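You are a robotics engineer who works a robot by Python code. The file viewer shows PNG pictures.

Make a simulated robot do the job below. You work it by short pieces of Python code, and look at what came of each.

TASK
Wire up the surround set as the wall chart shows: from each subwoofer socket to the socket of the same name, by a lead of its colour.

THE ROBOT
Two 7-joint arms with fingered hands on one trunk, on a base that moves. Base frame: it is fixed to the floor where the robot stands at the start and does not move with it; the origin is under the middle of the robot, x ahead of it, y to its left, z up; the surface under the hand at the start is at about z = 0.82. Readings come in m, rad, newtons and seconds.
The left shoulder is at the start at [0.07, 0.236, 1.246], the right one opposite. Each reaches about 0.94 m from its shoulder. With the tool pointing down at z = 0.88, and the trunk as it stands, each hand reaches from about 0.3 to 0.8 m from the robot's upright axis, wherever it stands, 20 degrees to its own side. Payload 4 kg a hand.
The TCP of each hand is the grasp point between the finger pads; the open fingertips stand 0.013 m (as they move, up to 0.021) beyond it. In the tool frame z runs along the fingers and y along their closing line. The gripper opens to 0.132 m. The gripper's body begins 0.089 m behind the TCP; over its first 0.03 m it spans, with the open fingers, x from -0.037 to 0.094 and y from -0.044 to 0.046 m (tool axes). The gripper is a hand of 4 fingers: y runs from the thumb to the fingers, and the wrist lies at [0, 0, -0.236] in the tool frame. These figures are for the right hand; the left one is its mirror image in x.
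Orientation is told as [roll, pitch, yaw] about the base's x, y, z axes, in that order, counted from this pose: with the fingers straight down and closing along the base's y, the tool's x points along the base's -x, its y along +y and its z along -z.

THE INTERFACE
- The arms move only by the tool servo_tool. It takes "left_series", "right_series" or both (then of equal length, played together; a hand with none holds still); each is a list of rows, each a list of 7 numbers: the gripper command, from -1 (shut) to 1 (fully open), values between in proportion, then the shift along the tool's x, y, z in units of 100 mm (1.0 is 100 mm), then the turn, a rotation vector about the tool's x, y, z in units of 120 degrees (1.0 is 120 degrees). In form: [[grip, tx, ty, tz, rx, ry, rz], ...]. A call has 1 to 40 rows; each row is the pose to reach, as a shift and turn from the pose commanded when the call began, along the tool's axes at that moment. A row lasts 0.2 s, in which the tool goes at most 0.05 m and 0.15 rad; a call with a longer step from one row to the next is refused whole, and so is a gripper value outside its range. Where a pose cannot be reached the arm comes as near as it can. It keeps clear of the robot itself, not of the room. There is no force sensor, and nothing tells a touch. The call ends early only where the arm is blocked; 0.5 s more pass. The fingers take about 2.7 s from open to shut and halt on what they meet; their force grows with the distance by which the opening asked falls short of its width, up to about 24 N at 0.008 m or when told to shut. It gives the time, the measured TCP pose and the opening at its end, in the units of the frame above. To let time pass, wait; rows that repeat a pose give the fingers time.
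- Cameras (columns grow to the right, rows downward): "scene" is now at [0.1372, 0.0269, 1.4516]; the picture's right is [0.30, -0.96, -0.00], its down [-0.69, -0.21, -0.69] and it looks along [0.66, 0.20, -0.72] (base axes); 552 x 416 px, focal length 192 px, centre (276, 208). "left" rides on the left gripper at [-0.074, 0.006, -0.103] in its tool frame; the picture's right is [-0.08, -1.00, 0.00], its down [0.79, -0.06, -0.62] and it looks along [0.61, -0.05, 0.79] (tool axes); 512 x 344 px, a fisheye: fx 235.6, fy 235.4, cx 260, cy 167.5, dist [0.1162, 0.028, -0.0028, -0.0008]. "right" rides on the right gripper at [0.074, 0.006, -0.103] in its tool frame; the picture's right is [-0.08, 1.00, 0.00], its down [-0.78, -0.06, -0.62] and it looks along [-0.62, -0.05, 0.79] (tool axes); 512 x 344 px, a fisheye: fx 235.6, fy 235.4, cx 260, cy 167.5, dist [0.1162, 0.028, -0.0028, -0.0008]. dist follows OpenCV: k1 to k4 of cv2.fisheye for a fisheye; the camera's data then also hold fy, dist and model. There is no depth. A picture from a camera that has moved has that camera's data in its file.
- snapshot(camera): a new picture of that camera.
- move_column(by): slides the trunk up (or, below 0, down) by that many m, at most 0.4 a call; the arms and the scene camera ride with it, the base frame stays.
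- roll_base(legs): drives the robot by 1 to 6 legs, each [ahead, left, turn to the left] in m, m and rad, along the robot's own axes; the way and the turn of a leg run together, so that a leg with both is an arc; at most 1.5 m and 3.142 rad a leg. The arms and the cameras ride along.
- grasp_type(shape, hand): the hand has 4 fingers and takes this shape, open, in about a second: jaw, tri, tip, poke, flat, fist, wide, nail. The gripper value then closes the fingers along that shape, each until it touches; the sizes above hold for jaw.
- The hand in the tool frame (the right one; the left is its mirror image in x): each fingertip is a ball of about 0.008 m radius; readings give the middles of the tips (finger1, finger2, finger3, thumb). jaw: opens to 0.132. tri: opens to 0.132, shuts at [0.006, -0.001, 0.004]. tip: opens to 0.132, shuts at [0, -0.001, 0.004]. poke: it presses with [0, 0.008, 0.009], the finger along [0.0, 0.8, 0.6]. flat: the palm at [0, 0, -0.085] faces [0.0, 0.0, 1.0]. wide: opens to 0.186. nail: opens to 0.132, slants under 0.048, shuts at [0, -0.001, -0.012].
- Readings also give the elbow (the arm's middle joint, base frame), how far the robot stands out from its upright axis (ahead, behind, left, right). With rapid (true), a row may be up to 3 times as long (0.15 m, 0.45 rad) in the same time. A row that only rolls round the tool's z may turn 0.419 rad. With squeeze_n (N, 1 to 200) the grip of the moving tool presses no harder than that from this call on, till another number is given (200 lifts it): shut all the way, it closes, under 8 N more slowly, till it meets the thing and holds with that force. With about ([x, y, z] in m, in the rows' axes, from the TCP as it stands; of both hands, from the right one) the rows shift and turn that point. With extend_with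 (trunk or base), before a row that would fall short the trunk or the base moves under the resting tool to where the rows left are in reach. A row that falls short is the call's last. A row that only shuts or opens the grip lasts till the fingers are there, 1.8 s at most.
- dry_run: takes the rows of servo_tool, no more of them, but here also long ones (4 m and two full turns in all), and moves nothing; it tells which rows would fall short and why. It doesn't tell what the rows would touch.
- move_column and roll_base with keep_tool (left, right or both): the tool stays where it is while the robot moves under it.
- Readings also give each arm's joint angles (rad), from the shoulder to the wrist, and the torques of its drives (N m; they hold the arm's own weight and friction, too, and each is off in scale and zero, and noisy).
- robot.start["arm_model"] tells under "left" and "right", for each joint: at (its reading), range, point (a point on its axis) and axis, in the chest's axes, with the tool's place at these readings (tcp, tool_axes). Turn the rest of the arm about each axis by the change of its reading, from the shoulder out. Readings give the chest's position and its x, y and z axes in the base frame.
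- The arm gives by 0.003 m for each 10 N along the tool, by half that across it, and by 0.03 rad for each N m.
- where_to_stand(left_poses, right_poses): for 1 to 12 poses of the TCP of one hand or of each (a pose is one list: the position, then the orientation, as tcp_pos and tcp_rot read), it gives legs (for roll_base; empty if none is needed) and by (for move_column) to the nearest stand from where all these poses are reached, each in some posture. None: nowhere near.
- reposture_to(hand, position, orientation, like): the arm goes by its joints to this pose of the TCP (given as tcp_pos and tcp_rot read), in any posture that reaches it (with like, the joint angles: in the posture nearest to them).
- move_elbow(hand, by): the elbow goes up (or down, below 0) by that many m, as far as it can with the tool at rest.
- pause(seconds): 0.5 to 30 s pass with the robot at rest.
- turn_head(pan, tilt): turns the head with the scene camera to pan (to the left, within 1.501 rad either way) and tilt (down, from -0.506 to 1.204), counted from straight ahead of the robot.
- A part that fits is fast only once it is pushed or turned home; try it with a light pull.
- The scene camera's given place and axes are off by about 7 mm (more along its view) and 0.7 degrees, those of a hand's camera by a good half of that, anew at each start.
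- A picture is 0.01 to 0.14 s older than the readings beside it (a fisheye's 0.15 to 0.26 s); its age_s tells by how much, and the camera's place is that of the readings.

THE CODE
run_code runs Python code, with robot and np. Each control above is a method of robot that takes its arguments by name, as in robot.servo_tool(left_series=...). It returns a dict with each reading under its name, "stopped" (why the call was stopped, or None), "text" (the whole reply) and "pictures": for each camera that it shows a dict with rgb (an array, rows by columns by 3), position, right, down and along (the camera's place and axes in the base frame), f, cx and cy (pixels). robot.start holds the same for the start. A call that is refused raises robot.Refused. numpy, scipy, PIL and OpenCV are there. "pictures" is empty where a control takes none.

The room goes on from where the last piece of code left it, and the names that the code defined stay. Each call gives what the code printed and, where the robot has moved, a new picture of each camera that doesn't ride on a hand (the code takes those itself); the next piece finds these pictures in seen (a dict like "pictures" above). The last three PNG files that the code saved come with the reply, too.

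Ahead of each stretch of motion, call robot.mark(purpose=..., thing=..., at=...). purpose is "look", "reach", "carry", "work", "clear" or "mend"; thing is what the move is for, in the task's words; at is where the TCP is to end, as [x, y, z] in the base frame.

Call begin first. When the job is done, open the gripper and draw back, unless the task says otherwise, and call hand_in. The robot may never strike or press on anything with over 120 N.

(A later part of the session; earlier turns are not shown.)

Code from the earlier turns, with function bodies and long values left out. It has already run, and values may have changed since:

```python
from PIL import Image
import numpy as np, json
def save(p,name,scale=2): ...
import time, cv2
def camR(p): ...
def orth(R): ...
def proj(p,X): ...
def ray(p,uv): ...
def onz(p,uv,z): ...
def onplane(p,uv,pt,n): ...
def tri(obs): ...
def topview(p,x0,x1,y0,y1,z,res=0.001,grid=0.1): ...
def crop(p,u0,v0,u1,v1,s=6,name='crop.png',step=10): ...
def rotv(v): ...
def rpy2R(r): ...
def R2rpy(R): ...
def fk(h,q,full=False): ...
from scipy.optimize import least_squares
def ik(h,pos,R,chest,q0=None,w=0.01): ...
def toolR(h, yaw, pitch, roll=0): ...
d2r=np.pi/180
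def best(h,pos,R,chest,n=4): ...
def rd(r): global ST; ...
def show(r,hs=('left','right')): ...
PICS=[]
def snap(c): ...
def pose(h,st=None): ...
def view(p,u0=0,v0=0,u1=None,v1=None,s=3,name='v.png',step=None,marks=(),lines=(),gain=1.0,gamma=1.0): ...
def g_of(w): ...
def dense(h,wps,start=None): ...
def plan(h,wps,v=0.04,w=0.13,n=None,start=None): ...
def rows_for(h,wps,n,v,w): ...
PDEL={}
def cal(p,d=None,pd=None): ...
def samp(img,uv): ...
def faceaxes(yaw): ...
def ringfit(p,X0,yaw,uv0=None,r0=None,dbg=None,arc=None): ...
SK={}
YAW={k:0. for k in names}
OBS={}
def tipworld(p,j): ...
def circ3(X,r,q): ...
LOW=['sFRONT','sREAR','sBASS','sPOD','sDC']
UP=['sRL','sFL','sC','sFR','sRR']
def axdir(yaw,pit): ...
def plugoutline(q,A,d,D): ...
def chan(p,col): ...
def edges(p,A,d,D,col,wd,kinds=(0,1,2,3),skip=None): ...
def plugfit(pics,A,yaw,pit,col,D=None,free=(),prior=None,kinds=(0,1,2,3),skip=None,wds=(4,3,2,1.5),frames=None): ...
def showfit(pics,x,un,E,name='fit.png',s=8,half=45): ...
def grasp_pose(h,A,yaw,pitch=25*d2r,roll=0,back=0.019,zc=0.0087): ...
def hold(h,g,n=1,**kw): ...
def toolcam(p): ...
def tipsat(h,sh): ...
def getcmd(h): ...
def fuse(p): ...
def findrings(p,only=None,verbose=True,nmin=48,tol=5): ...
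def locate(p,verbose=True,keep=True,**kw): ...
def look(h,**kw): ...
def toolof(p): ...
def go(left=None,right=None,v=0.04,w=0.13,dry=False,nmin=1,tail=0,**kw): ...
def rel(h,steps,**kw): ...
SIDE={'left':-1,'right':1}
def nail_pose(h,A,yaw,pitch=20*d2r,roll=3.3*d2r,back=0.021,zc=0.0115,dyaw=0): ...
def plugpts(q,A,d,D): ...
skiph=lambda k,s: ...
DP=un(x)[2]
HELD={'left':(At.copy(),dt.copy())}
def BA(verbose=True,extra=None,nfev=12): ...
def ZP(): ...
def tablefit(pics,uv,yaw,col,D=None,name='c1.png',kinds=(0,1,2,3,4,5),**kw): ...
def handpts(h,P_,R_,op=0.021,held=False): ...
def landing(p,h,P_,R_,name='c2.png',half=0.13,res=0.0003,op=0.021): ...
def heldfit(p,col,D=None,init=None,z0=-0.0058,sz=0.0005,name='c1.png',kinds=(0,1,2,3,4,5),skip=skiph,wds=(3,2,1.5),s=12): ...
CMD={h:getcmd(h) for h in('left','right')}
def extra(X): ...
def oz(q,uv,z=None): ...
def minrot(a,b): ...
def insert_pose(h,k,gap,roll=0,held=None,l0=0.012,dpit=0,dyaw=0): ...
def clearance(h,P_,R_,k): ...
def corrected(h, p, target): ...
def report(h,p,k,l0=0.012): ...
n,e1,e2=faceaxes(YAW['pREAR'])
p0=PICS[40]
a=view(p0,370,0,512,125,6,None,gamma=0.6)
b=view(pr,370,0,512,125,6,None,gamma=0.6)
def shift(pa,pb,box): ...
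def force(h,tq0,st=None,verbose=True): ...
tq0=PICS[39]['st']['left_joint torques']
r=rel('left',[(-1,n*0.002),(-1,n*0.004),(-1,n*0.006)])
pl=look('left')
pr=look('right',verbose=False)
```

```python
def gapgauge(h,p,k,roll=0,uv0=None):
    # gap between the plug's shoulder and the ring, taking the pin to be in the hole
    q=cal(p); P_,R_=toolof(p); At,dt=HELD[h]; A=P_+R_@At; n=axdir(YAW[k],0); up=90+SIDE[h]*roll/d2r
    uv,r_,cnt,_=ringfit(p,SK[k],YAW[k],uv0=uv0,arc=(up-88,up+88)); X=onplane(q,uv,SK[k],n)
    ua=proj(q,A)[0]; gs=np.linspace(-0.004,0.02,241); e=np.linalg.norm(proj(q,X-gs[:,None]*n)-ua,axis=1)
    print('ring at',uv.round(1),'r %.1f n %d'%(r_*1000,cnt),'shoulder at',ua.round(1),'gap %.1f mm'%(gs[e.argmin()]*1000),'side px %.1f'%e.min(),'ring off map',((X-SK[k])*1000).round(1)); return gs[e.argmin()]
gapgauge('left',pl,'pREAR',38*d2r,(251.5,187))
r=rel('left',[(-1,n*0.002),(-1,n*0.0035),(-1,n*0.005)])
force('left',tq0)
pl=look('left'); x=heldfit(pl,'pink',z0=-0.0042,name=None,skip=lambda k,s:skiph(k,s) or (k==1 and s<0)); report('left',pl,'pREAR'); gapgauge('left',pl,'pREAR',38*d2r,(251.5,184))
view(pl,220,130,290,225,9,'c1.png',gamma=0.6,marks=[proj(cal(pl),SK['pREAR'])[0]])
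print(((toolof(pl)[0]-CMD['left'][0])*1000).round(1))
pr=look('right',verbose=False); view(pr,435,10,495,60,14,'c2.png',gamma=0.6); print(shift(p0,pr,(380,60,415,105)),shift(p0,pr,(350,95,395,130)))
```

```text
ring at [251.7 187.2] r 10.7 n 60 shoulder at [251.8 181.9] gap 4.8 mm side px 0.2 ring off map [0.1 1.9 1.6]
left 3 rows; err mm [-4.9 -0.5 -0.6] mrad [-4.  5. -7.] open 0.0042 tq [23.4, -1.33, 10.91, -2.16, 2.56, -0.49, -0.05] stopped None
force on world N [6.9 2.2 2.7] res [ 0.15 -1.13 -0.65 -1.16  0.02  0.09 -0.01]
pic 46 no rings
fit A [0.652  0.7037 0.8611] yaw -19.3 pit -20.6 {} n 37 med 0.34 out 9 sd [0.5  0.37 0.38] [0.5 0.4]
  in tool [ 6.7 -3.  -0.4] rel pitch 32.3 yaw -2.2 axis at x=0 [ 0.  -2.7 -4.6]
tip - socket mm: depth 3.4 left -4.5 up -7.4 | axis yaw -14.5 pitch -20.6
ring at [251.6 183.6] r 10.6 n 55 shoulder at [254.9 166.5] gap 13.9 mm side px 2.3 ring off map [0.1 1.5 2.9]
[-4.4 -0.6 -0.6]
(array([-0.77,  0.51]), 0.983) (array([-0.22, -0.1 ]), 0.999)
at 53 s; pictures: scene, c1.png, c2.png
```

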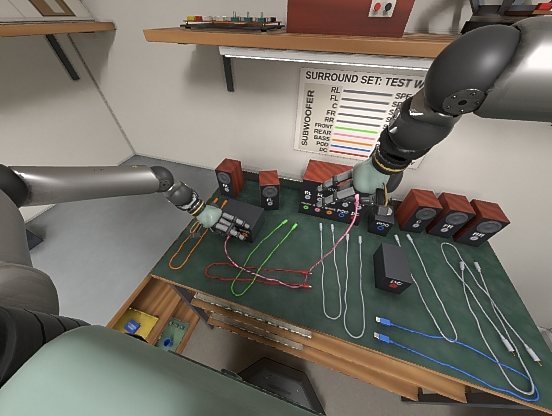

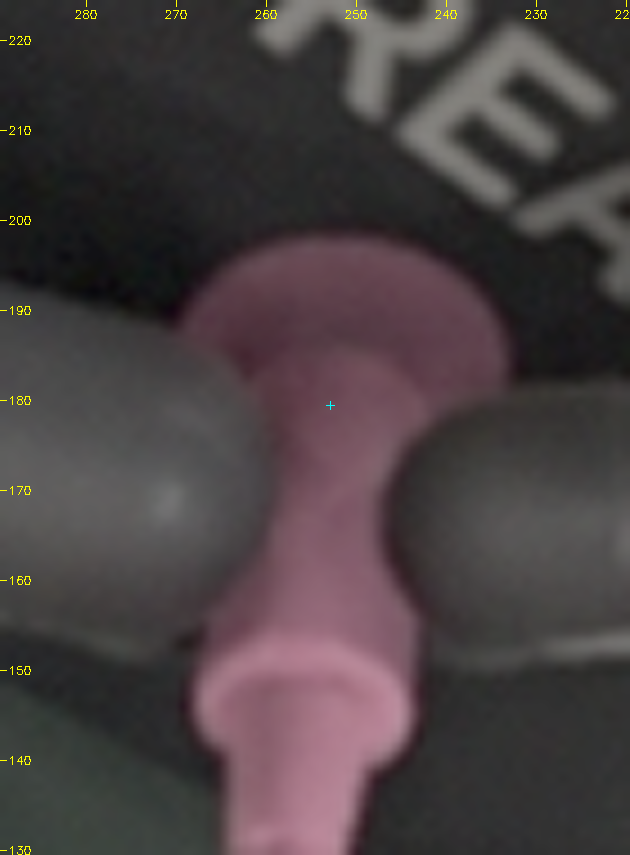

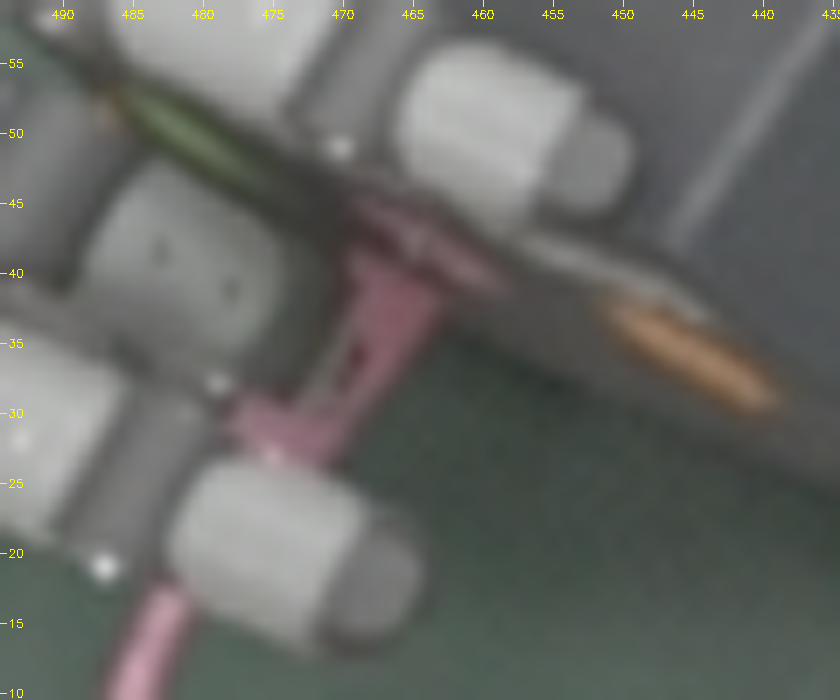

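```python
HELD['left']=(np.array([0.0133,-0.0019,-0.0022]),np.array([np.cos(7*d2r),0.005,np.sin(7*d2r)]))
x=heldfit(pl,'pink',z0=-0.0039,sz=0.0002,name='c2.png',skip=lambda k,s:k==0 or (k==1 and (s<0 or s>0.9)),wds=(1.5,1.25),s=9); report('left',pl,'pREAR')
BALL=np.array([0,0.0,-0.0117])
P_,R_=toolof(pl); At,dt=HELD['left']
tgt_tool=At-0.034*dt; mv=R_@(tgt_tool-BALL); print('move',(mv*1000).round(1), 'along',mv@n)
load=(CMD['left'][0]-P_)@n-0.0015   # the part of the aim that only loads the arm
mv=mv-load*n; lat=mv-(mv@n)*n
go_=g_of(0.017)
r=rel('left',[(go_,-n*load),(go_,-n*load),(go_,-n*0.012+lat*0.3),(go_,mv),(-1,mv)],squeeze_n=12)
print(r['left_fingertips']); force('left',tq0)
pl=look('left'); view(pl,200,130,310,235,9,'c1.png',gamma=0.6,marks=[proj(cal(pl),SK['pREAR'])[0]])
pr=look('right',verbose=False); view(pr,435,0,505,60,14,'c3.png',gamma=0.6); print(shift(p0,pr,(380,60,415,105)),shift(p0,pr,(350,95,395,130)))
```

```text
fit A [0.6591 0.7042 0.8642] yaw -4.4 pit 2.3 {} n 37 med 0.17 out 1 sd [0.21 0.2  0.15] [0.5 0.3]
  in tool [14.  -2.1 -2.5] rel pitch 5.2 yaw 0.7 axis at x=0 [ 0.  -2.2 -3.8]
tip - socket mm: depth 11.6 left -0.7 up 0.4 | axis yaw -0.6 pitch 2.3
move [-19.1  -1.6  -8.3] along -0.01891929673112851
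left 5 rows; err mm [-0.9  0.3  1.1] mrad [-2.  2. -7.] open 0.0018 tq [19.53, -0.56, 9.09, -0.42, 1.28, 0.04, -0.07] stopped None
[[-0.023, 0.087, 0.0], [-0.0001, 0.0065, -0.011], [0.023, 0.0853, 0.0016], [0.0004, -0.0122, -0.0133]]
force on world N [1.9 1.8 0.9] res [-1.04 -0.52 -0.12 -1.    0.02  0.08 -0.03]
pic 48 pd [-2.1 -0.4 -0.6 -0.2  0.8 -0.5] {'pFRONT': [0.3, -0.0], 'pREAR': [-0.4, -0.3]}
(array([-0.73,  0.48]), 0.978) (array([-0.17, -0.01]), 0.999)
at 56 s; pictures: scene, c2.png, c1.png, c3.png
```

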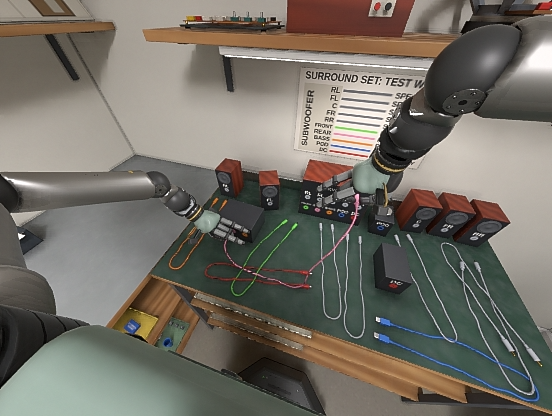

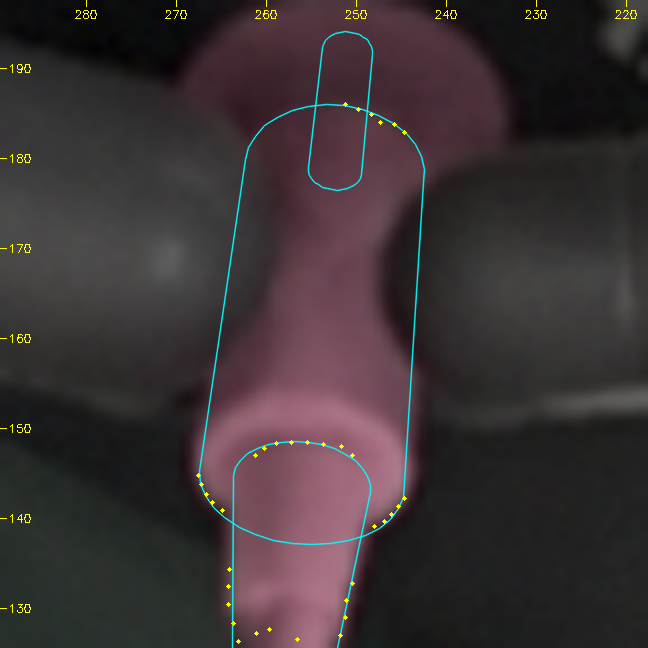

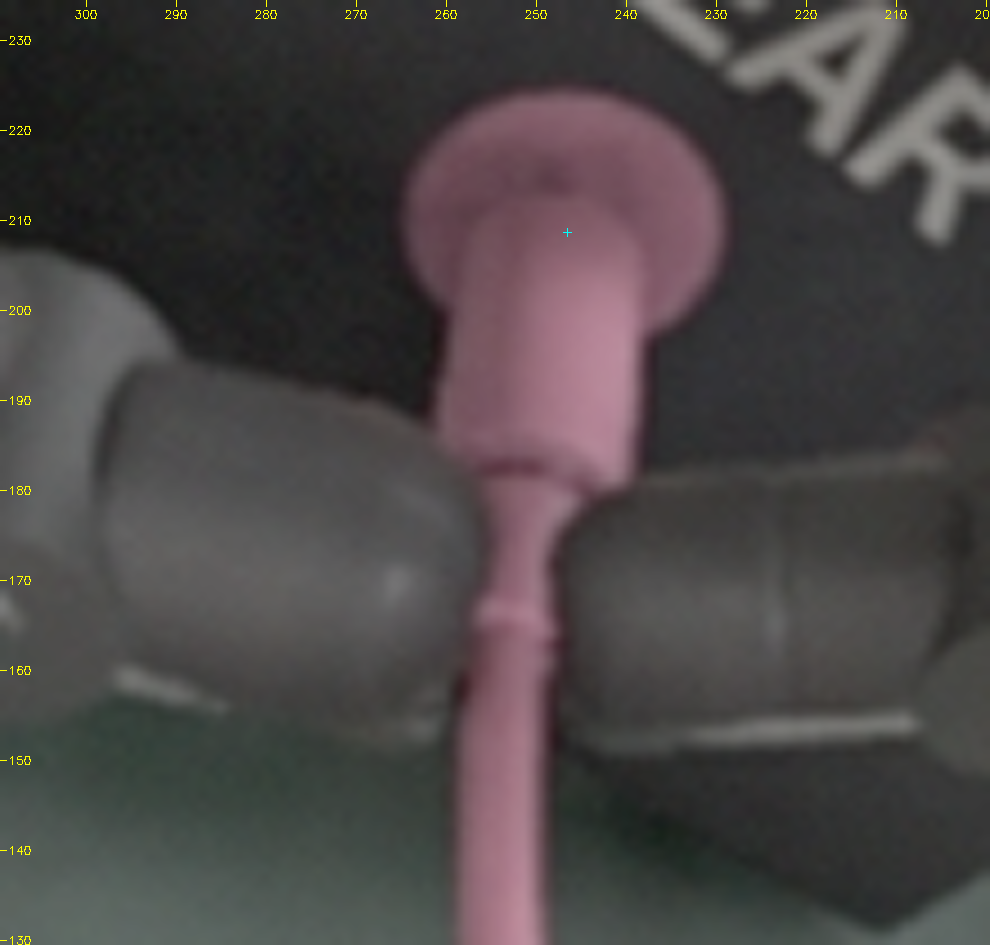

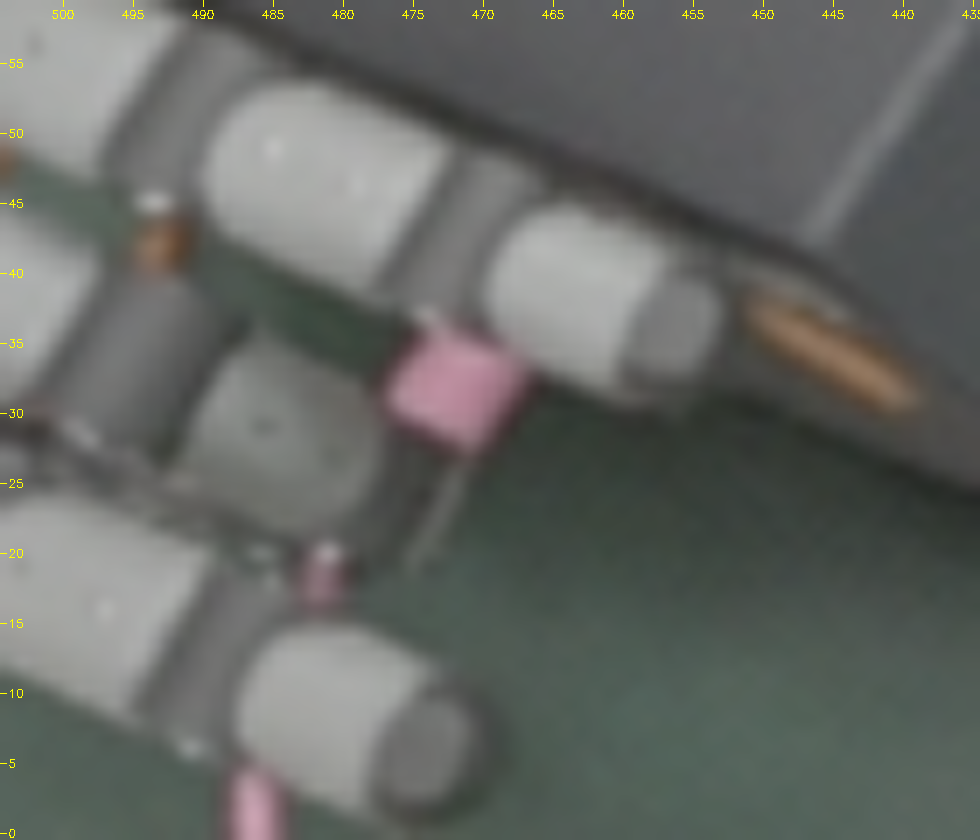

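```python
r=rel('left',[(-1,n*0.002),(-1,n*0.004),(-1,n*0.006)])
print(r['left_fingertips']); force('left',tq0)
pl=look('left',keep=False); view(pl,200,130,310,235,9,'c1.png',gamma=0.6)
pr=look('right',verbose=False); view(pr,435,0,505,60,14,'c3.png',gamma=0.6); print(shift(p0,pr,(380,60,415,105)),shift(p0,pr,(350,95,395,130)))
```

```text
left 3 rows; err mm [-4.1 -1.3  0.4] mrad [-2.  4. -6.] open 0.0018 tq [21.94, -1.05, 10.59, -2.62, 2.57, -0.65, -0.11] stopped None
[[-0.0225, 0.083, 0.0023], [-0.0001, 0.0065, -0.011], [0.0231, 0.0791, 0.003], [0.0002, -0.0109, -0.0128]]
force on world N [7.4 2.  1.1] res [-0.83 -0.75 -0.66 -1.52  0.05  0.13 -0.07]
pic 50 pd [-2.7  0.4 -0.9  0.1  0.9 -0.1] {'pFRONT': [0.5, 0.1], 'pREAR': [-0.3, -0.3]}
(array([-0.93,  0.5 ]), 0.976) (array([-0.37,  0.  ]), 0.998)
at 57 s; pictures: scene, c1.png, c3.png
```

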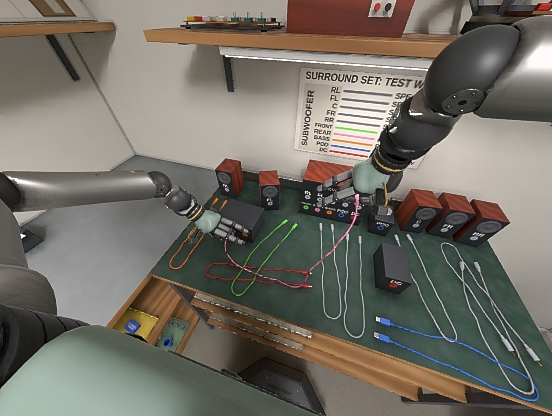

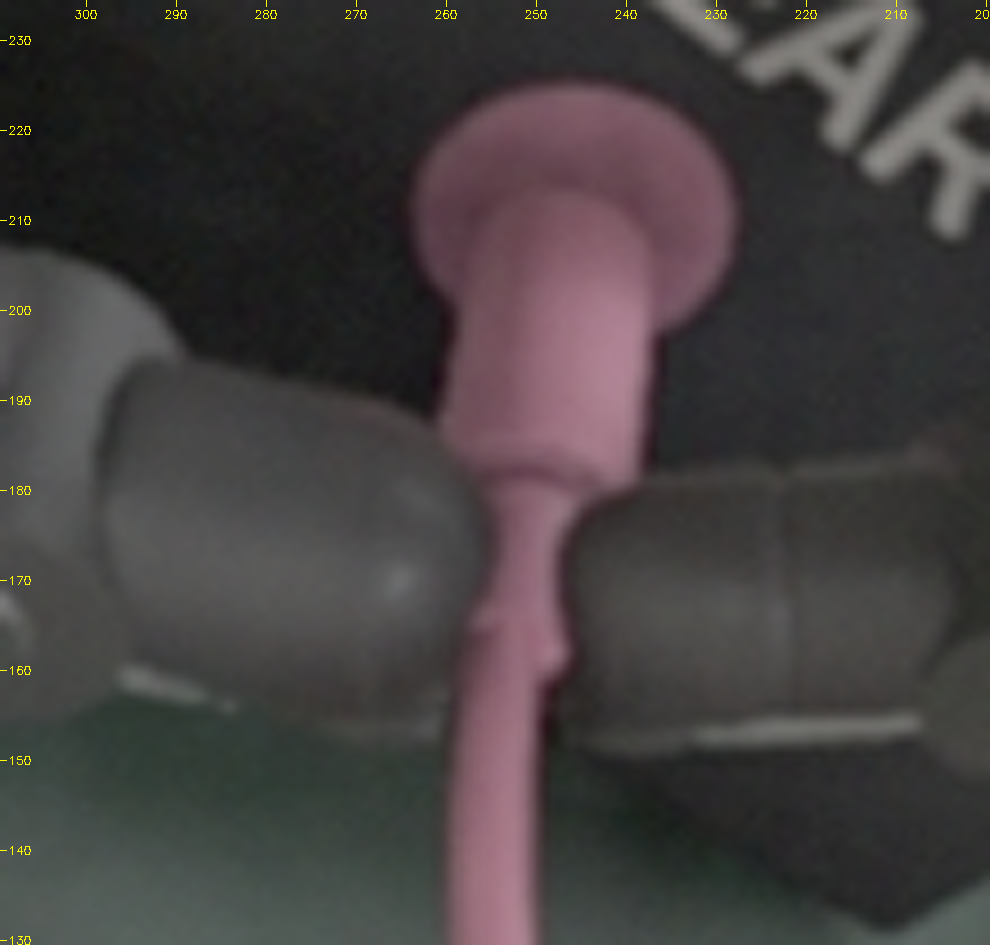

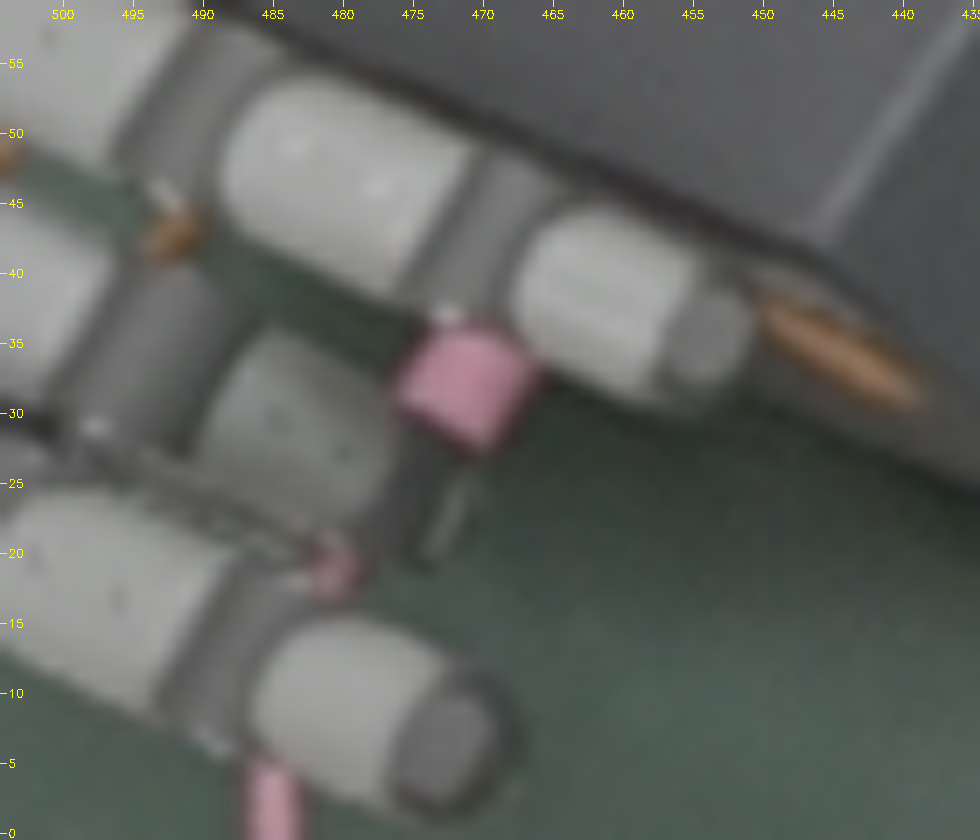

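```python
r=rel('left',[(-1,n*0.002),(-1,n*0.0035),(-1,n*0.005)])
print(r['left_fingertips']); force('left',tq0)
pl=snap('left'); fuse(pl); view(pl,200,130,310,235,9,'c1.png',gamma=0.6)
pr=look('right',verbose=False); view(pr,435,0,505,60,14,'c3.png',gamma=0.6); print(shift(p0,pr,(380,60,415,105)),shift(p0,pr,(350,95,395,130)))
```

```text
left 3 rows; err mm [-3.4  0.  -0.3] mrad [-2.  4. -5.] open 0.0019 tq [22.81, -1.36, 11.31, -2.75, 2.66, -0.48, -0.07] stopped None
[[-0.0227, 0.0835, 0.0023], [-0.0001, 0.0065, -0.011], [0.023, 0.077, 0.0041], [0.0002, -0.0109, -0.0128]]
force on world N [7.1 2.5 3. ] res [-0.72 -1.25 -0.51 -1.63  0.03  0.13 -0.03]
(array([-1.64,  1.34]), 0.924) (array([-0.29,  0.07]), 0.998)
at 58 s; pictures: scene, c1.png, c3.png
```

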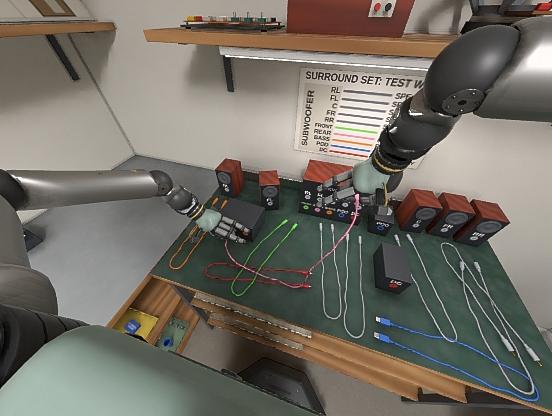

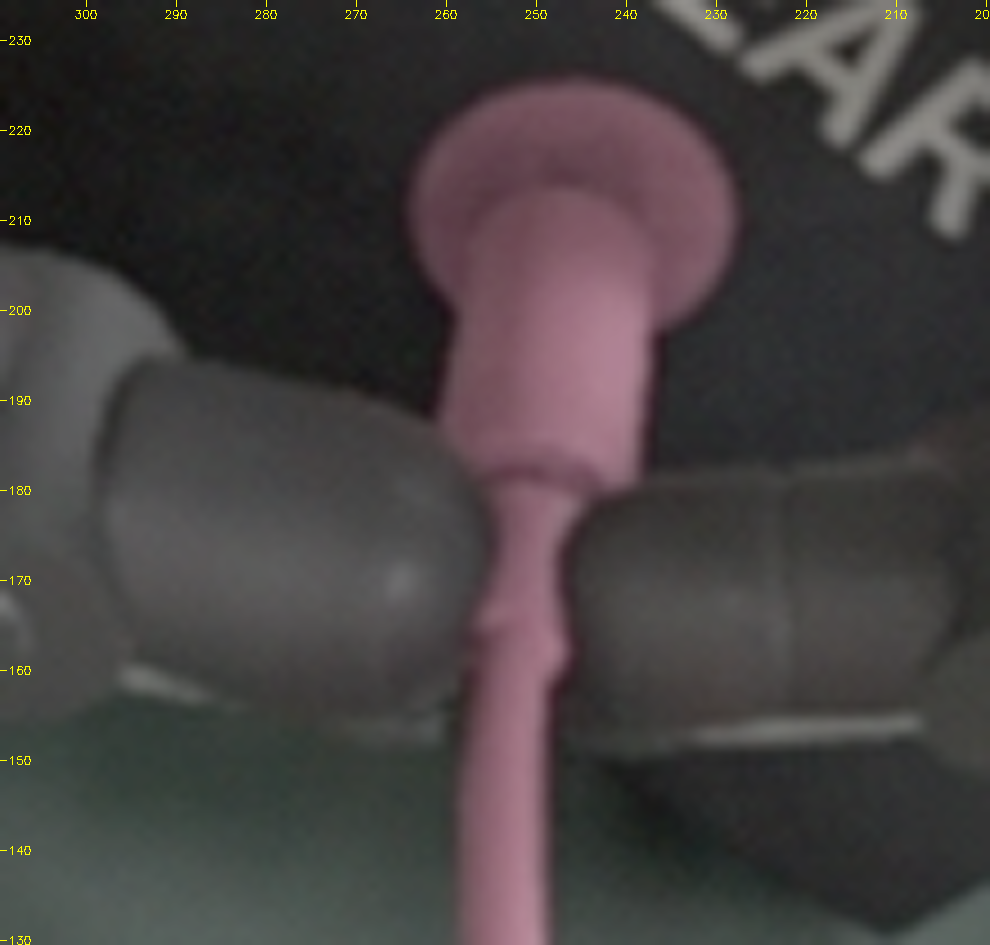

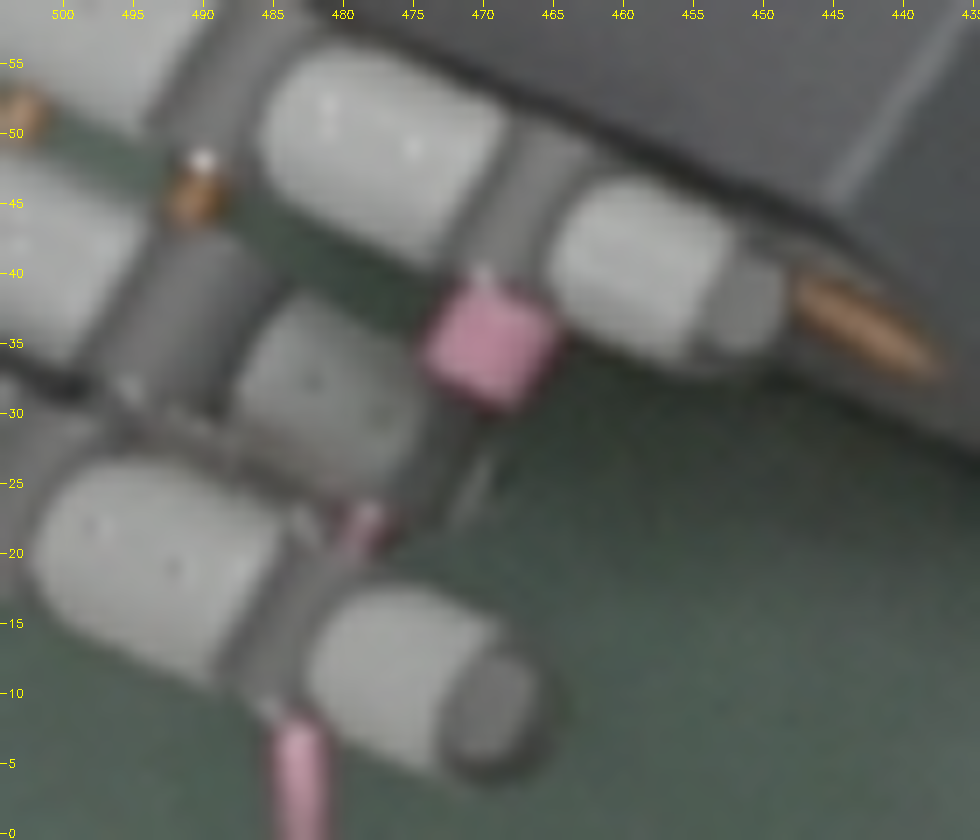

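```python
def ringsfree(p,ks,uvs,arcs):
    out=[]
    for k,uv,arc in zip(ks,uvs,arcs):
        u,r_,cnt,ang=ringfit(p,SK[k],YAW[k],uv0=uv,arc=arc); out.append(u); print(k,u.round(2),round(r_*1000,2),cnt)
    return out
for i in (48,50,52):
    p=PICS[i]; PDEL[i]=np.zeros(6); q=cal(p)
    for k in ('pFRONT','pREAR'): OBS.pop((i,k),None)
    us=ringsfree(p,['pFRONT','pREAR'],[proj(q,SK['pFRONT']+n*(0.002 if i<52 else 0.007))[0],(246.5,210)],[None,(52-125,52+125)])
    X=[onz(q,u,SK['pREAR'][2]) for u in us]
    # place both rings: known spacing, level
    def f(y): 
        a=y[:3]; b=a+0.05*faceaxes(y[3])[1]; return np.r_[(proj(q,b)[0]-us[0])/0.2,(proj(q,a)[0]-us[1])/0.2,(a[2]-SK['pREAR'][2])/0.001,(y[3]-YAW['pREAR'])/0.01]
    y=least_squares(f,np.r_[SK['pREAR'],YAW['pREAR']],x_scale=1e-3).x; Xs=y[:3]; print(i,'socket',Xs.round(4),'yaw',y[3]/d2r)
    def pri(x):
        d=axdir(x[3],x[4]); e=Xs-x[:3]; e=e-(e@d)*d; return e/0.0004
    x,un,E=plugfit([p],Xs-n*0.005,YAW['pREAR'],0,'pink',D=DP,kinds=(0,1,2),skip=lambda k,s:(k==0 and (s>0.8 or s<0.35)) or (k==1 and s<0.1),wds=(2.5,2,1.5),prior=pri)
    print('   gap mm',((Xs-x[:3])@n*1000).round(1))
showfit([p],x,un,E,'c1.png',14,34)
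view(PICS[52],220,185,275,235,18,'c2.png',gamma=0.8,gain=1.7)
view(PICS[38],230,195,335,280,12,'c3.png',gamma=0.7,gain=1.3)
```

```text
pFRONT [314.58 256.  ] 10.75 50
pREAR [246.91 209.06] 10.84 60
48 socket [0.6625 0.7051 0.8646] yaw -3.9890711111212034
fit A [0.6564 0.7063 0.8648] yaw -7.2 pit -0.0 {} n 26 med 0.1 out 0 sd [0.69 0.32 0.31] [0.6 0.5]
   gap mm 6.1
pFRONT [314.06 257.18] 10.69 50
pREAR [245.76 209.65] 10.76 60
50 socket [0.6634 0.7041 0.8647] yaw -3.967738756859384
fit A [0.6572 0.7055 0.8648] yaw -6.8 pit 0.9 {} n 28 med 0.16 out 1 sd [0.63 0.31 0.3 ] [0.5 0.4]
   gap mm 6.2
pFRONT [314.27 258.  ] 10.12 49
pREAR [245.9  209.88] 10.25 60
52 socket [0.669  0.7051 0.865 ] yaw -4.2922369093856165
fit A [0.6636 0.7062 0.8648] yaw -5.8 pit 1.5 {} n 26 med 0.14 out 0 sd [0.63 0.31 0.3 ] [0.5 0.4]
   gap mm 5.5
at 58 s; pictures: c1.png, c2.png, c3.png
```

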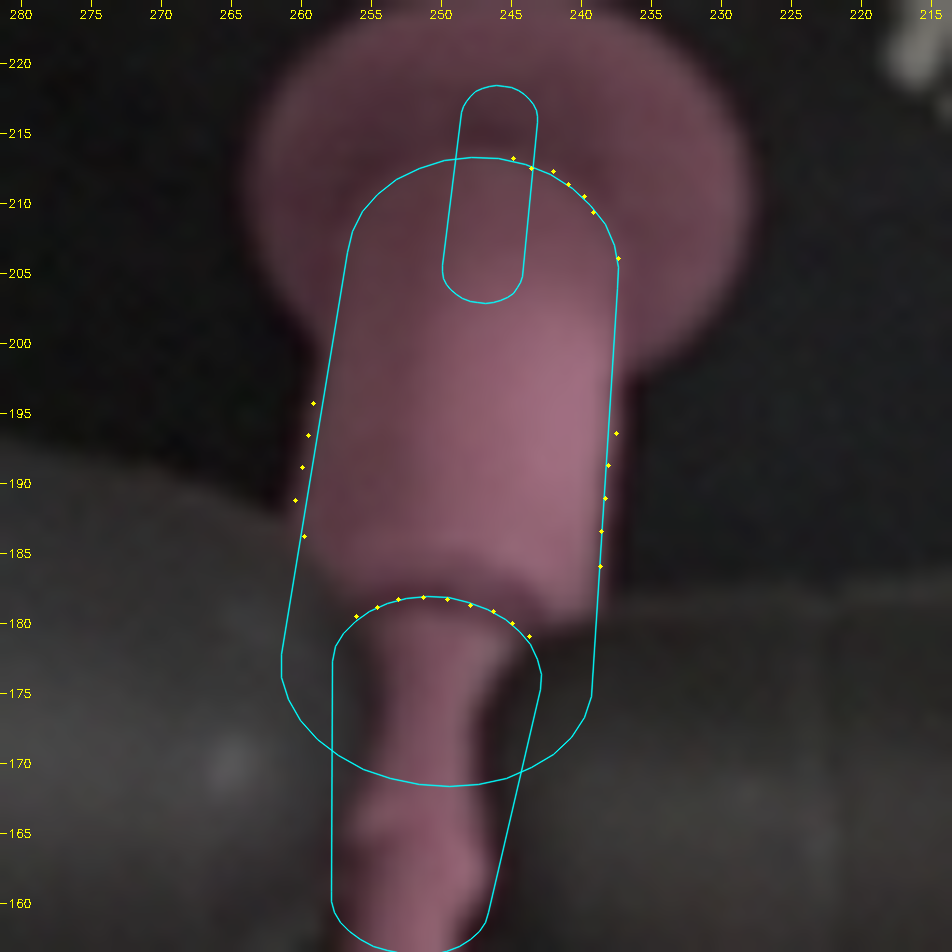

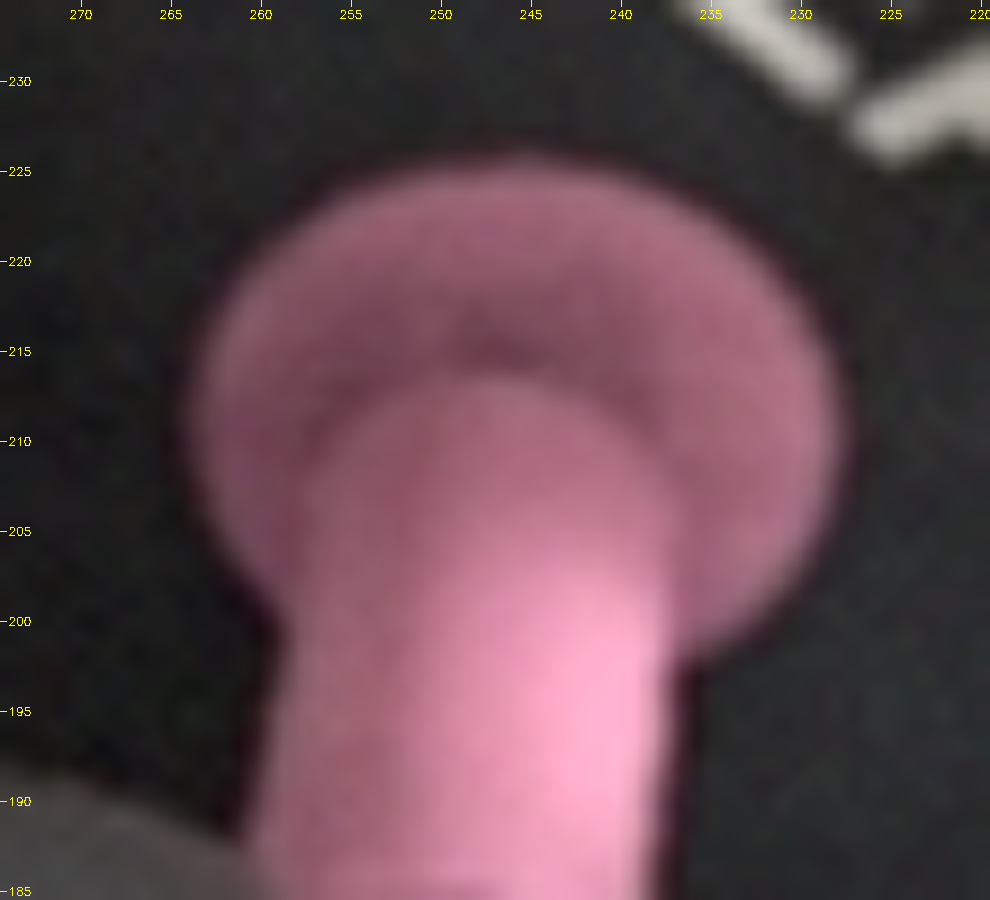

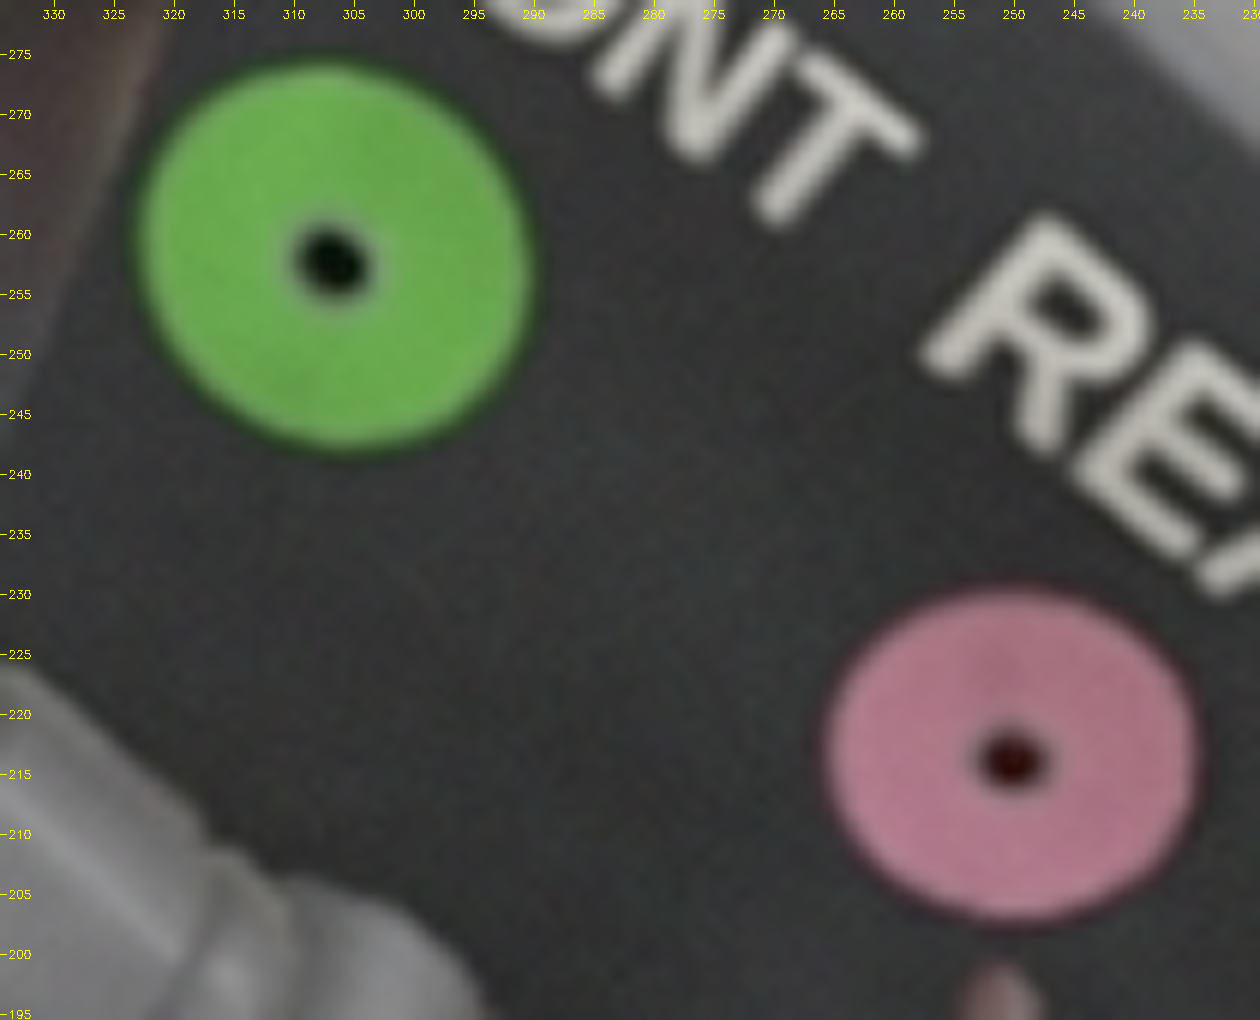

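```python
c=-0.0014*e1+0.0006*e2; a=0.0015
r=rel('left',[(-1,c),(-1,c+a*e2),(-1,c-a*e1),(-1,c-a*e2),(-1,c+a*e1),(-1,c)])
print(r['left_fingertips']); force('left',tq0)
pl=snap('left'); fuse(pl); view(pl,200,150,310,235,9,'c1.png',gamma=0.8,gain=1.7)
pr=look('right',verbose=False); view(pr,435,0,505,60,14,'c3.png',gamma=0.6); print(shift(p0,pr,(380,60,415,105)),shift(p0,pr,(350,95,395,130)))
```

```text
left 6 rows; err mm [-3.9  0.9 -1.2] mrad [-2.  4. -5.] open 0.0018 tq [23.09, -1.64, 11.73, -1.25, 2.62, -0.37, -0.05] stopped None
[[-0.0227, 0.0835, 0.0023], [-0.0001, 0.0065, -0.011], [0.023, 0.077, 0.0041], [0.0002, -0.0109, -0.0128]]
force on world N [6.8 1.3 2.6] res [-0.11 -1.09  0.02 -0.72 -0.02  0.04 -0.01]
(array([-2.  ,  1.58]), 0.893) (array([-0.39, -0.04]), 0.998)
at 59 s; pictures: scene, c1.png, c3.png
```

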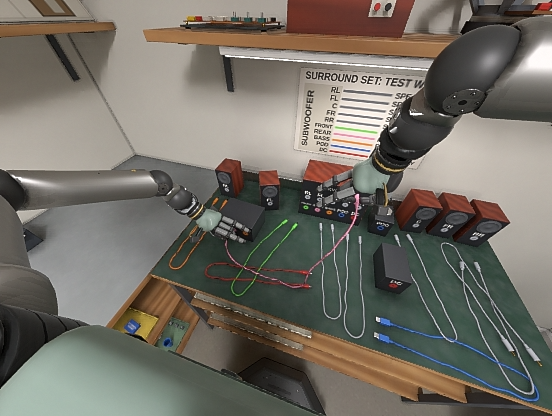

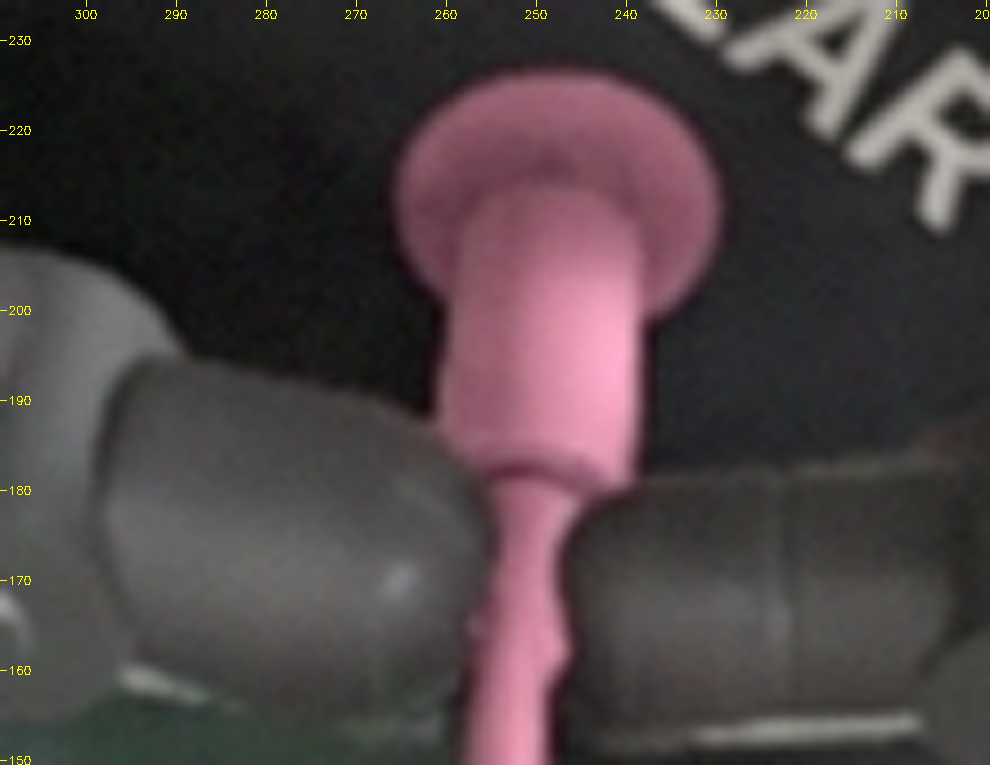

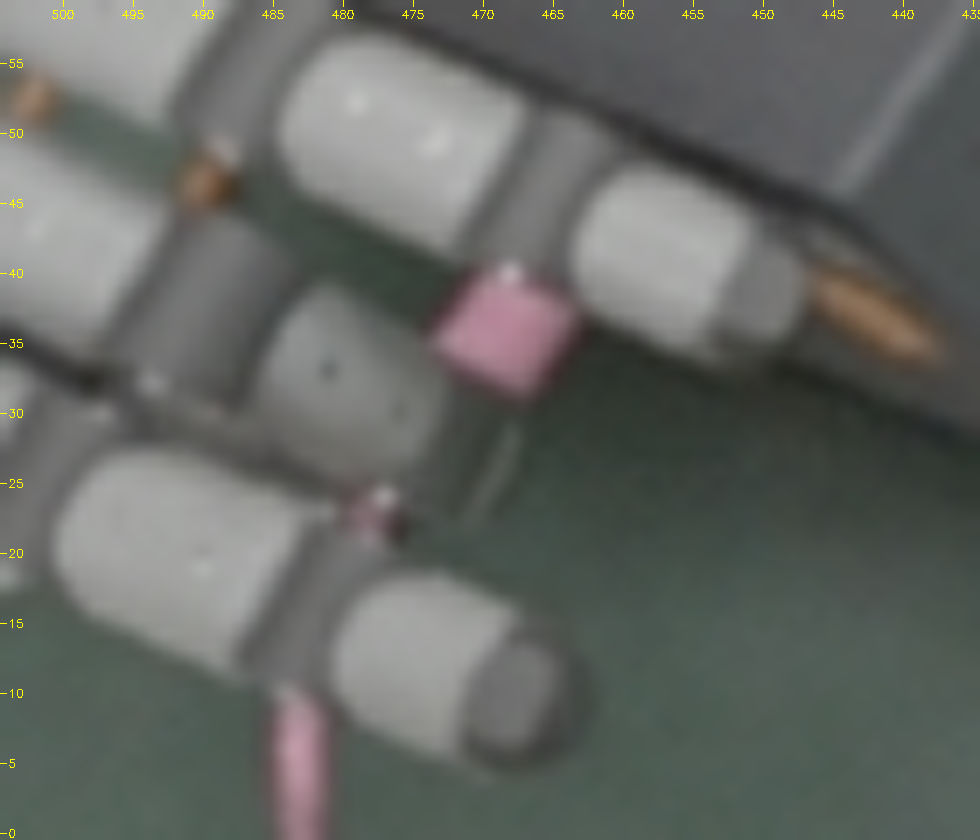

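```python
r=rel('left',[(-1,-n*0.003),(-1,-n*0.006),(-1,-n*0.008)])
print(r['left_fingertips']); force('left',tq0)
pl=snap('left'); fuse(pl); view(pl,200,150,310,235,9,'c1.png',gamma=0.8,gain=1.7)
pr=look('right',verbose=False); view(pr,435,0,505,60,14,'c3.png',gamma=0.6); print(shift(p0,pr,(380,60,415,105)),shift(p0,pr,(350,95,395,130)))
```

```text
left 3 rows; err mm [ 3.9 -0.4  0.5] mrad [-2.  1. -5.] open 0.0013 tq [17.69, 0.35, 7.1, 3.63, -0.1, 1.01, -0.08] stopped None
[[-0.0227, 0.0835, 0.0023], [-0.0001, 0.0065, -0.011], [0.023, 0.077, 0.0041], [0.0002, -0.0109, -0.0128]]
force on world N [-4.5  0.2  0.3] res [-0.18  0.61  0.2   0.47  0.   -0.03 -0.04]
(array([-1.31,  1.51]), 0.904) (array([ 0.3 , -0.16]), 0.998)
at 60 s; pictures: scene, c1.png, c3.png
```

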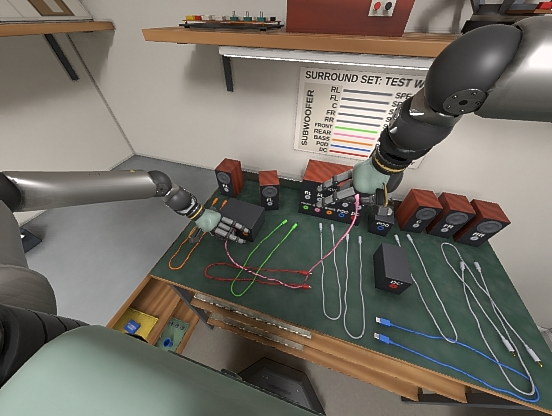

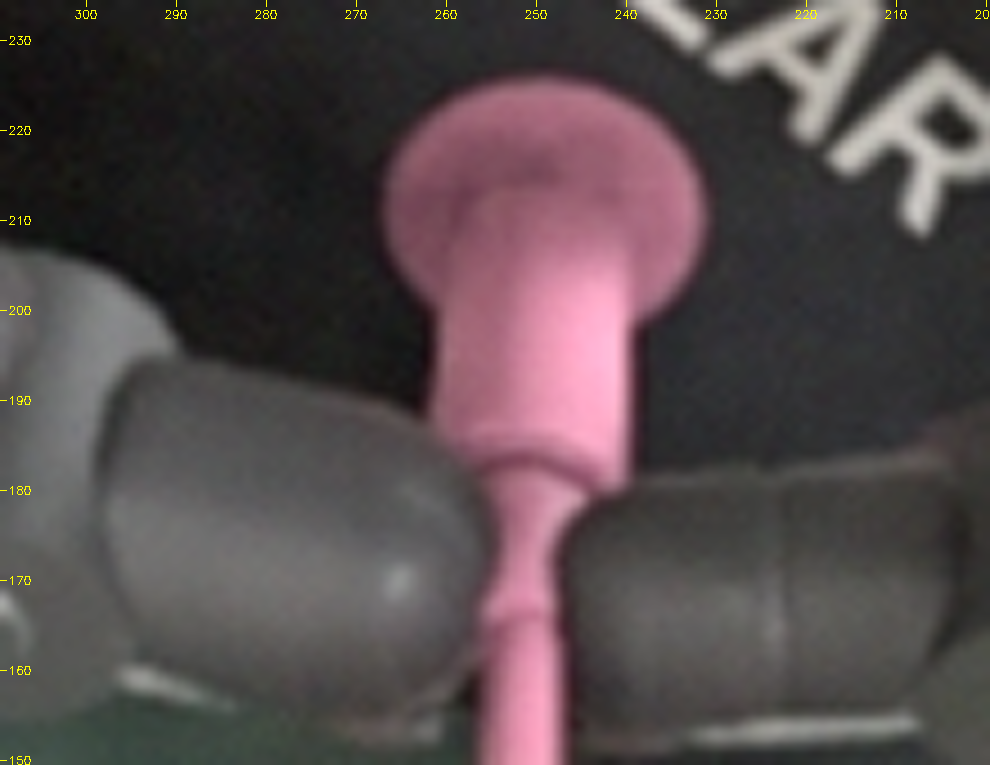

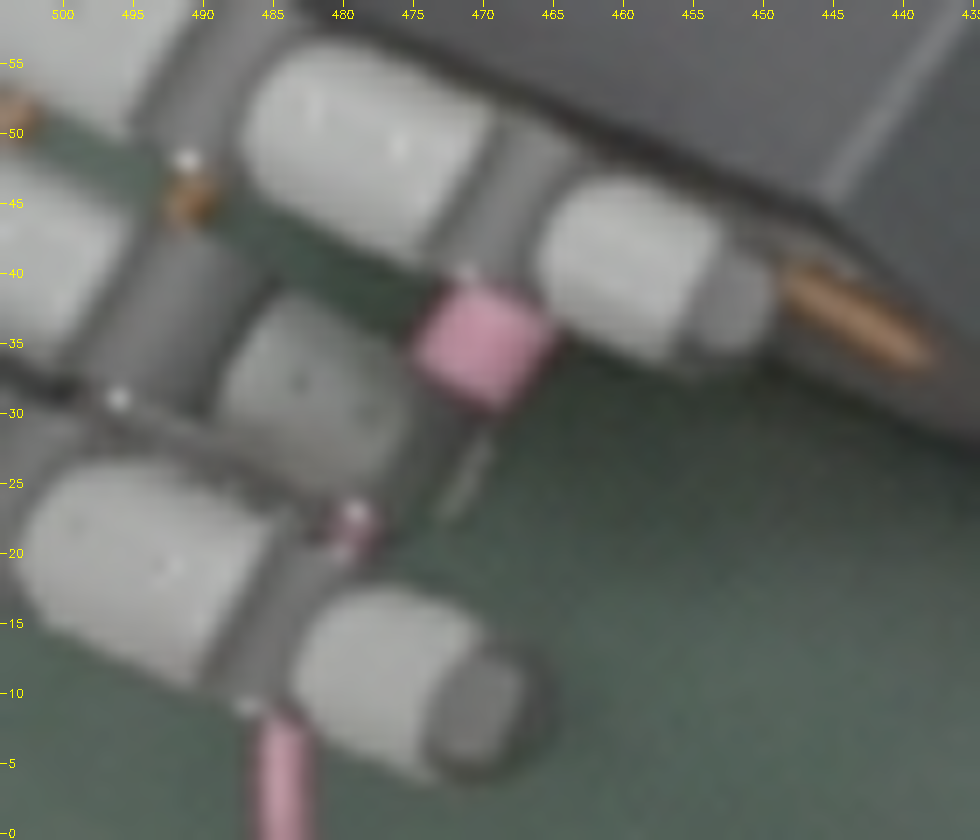

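```python
# the player has slid back about 8 mm: start its map anew
for k in ('pFRONT','pREAR','pBASS'):
    for key in [key for key in OBS if key[1]==k]:
        if key[0]<41: OBS[(key[0],'_0'+k)]=OBS[key]
        del OBS[key]
    SK['_0'+k]=SK[k].copy(); YAW['_0'+k]=YAW[k]; SK[k]=SK[k]+np.array([0.0095,-0.0005,0])
def extra(X):
    r=[]
    for row in (LOW,UP,['_0pFRONT','_0pREAR','_0pBASS'],['pFRONT','pREAR','pBASS']):
        if all(k in X for k in row):
            for a,b,c in zip(row[:-2],row[1:-1],row[2:]): r+=list((X[a]-2*X[b]+X[c])/0.0002)
    for a,b in zip(LOW,UP): r+=list((X[a]-X[b])[:2]/0.0002)
    r+=[(X[UP[0]][2]-X[UP[4]][2])/0.0002]
    low=[k for k in X if k.lstrip('_0123456789') not in UP]
    zm=np.mean([X[k][2] for k in low]); r+=[(X[k][2]-zm)/0.0004 for k in low]
    return np.array(r)
DG=dict(DP)
for nm,uv,yw in (('g1b',(244.2,93.5),8),('g2a',(209,79.5),0),('g2b',(182.3,79.5),0)):
    globals()[nm]=tablefit([PICS[37]],uv,yw*d2r,'grey',D=DG,name=None,kinds=(0,1,3))
g1a=tablefit([PICS[36]],(137,87),6*d2r,'grey',D=DG,name='c1.png',kinds=(0,1,3))
pg,Rg=nail_pose('left',g1a[:3],g1a[3],pitch=20*d2r,dyaw=-10*d2r,zc=0.011); print(pg)
robot.mark(purpose='clear',thing='pink lead',at=[0.60,0.74,0.93])
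go_=g_of(0.021)
r=rel('left',[(-1,n*0.004),(go_,n*0.004)])
P_,R_=CMD['left']
robot.mark(purpose='reach',thing='grey lead',at=pg.tolist())
wl=[(P_-R_[:,2]*0.03-n*0.006,R_),(np.array([0.63,0.70,0.965]),toolR('left',-4*d2r,15*d2r,-22*d2r)),(np.array([0.745,0.50,0.96]),Rg),(pg+np.array([-0.015,0,0.048]),Rg)]
wr=[(np.array([0.635,0.20,1.01]),CMD['right'][1])]
r=go(left=wl,right=wr,dry=True)
```

```text
fit A [0.841  0.3391 0.8256] yaw 9.9 pit 0.1 {} n 55 med 0.2 out 2 sd [0.36 0.15 0.3 ] [0.5 1.1]
fit A [0.8103 0.2738 0.8256] yaw 0.7 pit -0.0 {} n 55 med 0.16 out 1 sd [0.34 0.14 0.3 ] [0.4 1.1]
fit A [0.8118 0.226  0.8256] yaw 1.1 pit 0.1 {} n 55 med 0.29 out 1 sd [0.34 0.16 0.3 ] [0.6 1.1]
fit A [0.8336 0.3843 0.8256] yaw 8.4 pit -0.1 {} n 55 med 0.4 out 5 sd [0.48 0.45 0.3 ] [1.5 1.1]
[0.81688637 0.38080488 0.81972512]
left 2 rows; err mm [-0.3 -0.   1.8] mrad [-3.  2. -7.] open 0.0212 tq [19.54, 0.05, 8.36, 1.73, 0.95, 0.5, -0.16] stopped None
15 rows; every row is in reach
left fingertips at the last pose, as now bent (base frame): [[0.773, 0.281, 0.876], [0.797, 0.362, 0.88], [0.816, 0.279, 0.894], [0.797, 0.401, 0.88]]
right fingertips at the last pose, as now bent (base frame): [[0.597, 0.286, 1.011], [0.631, 0.208, 1.02], [0.64, 0.293, 1.024], [0.634, 0.185, 1.021]]
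at 62 s; pictures: scene, c1.png
```

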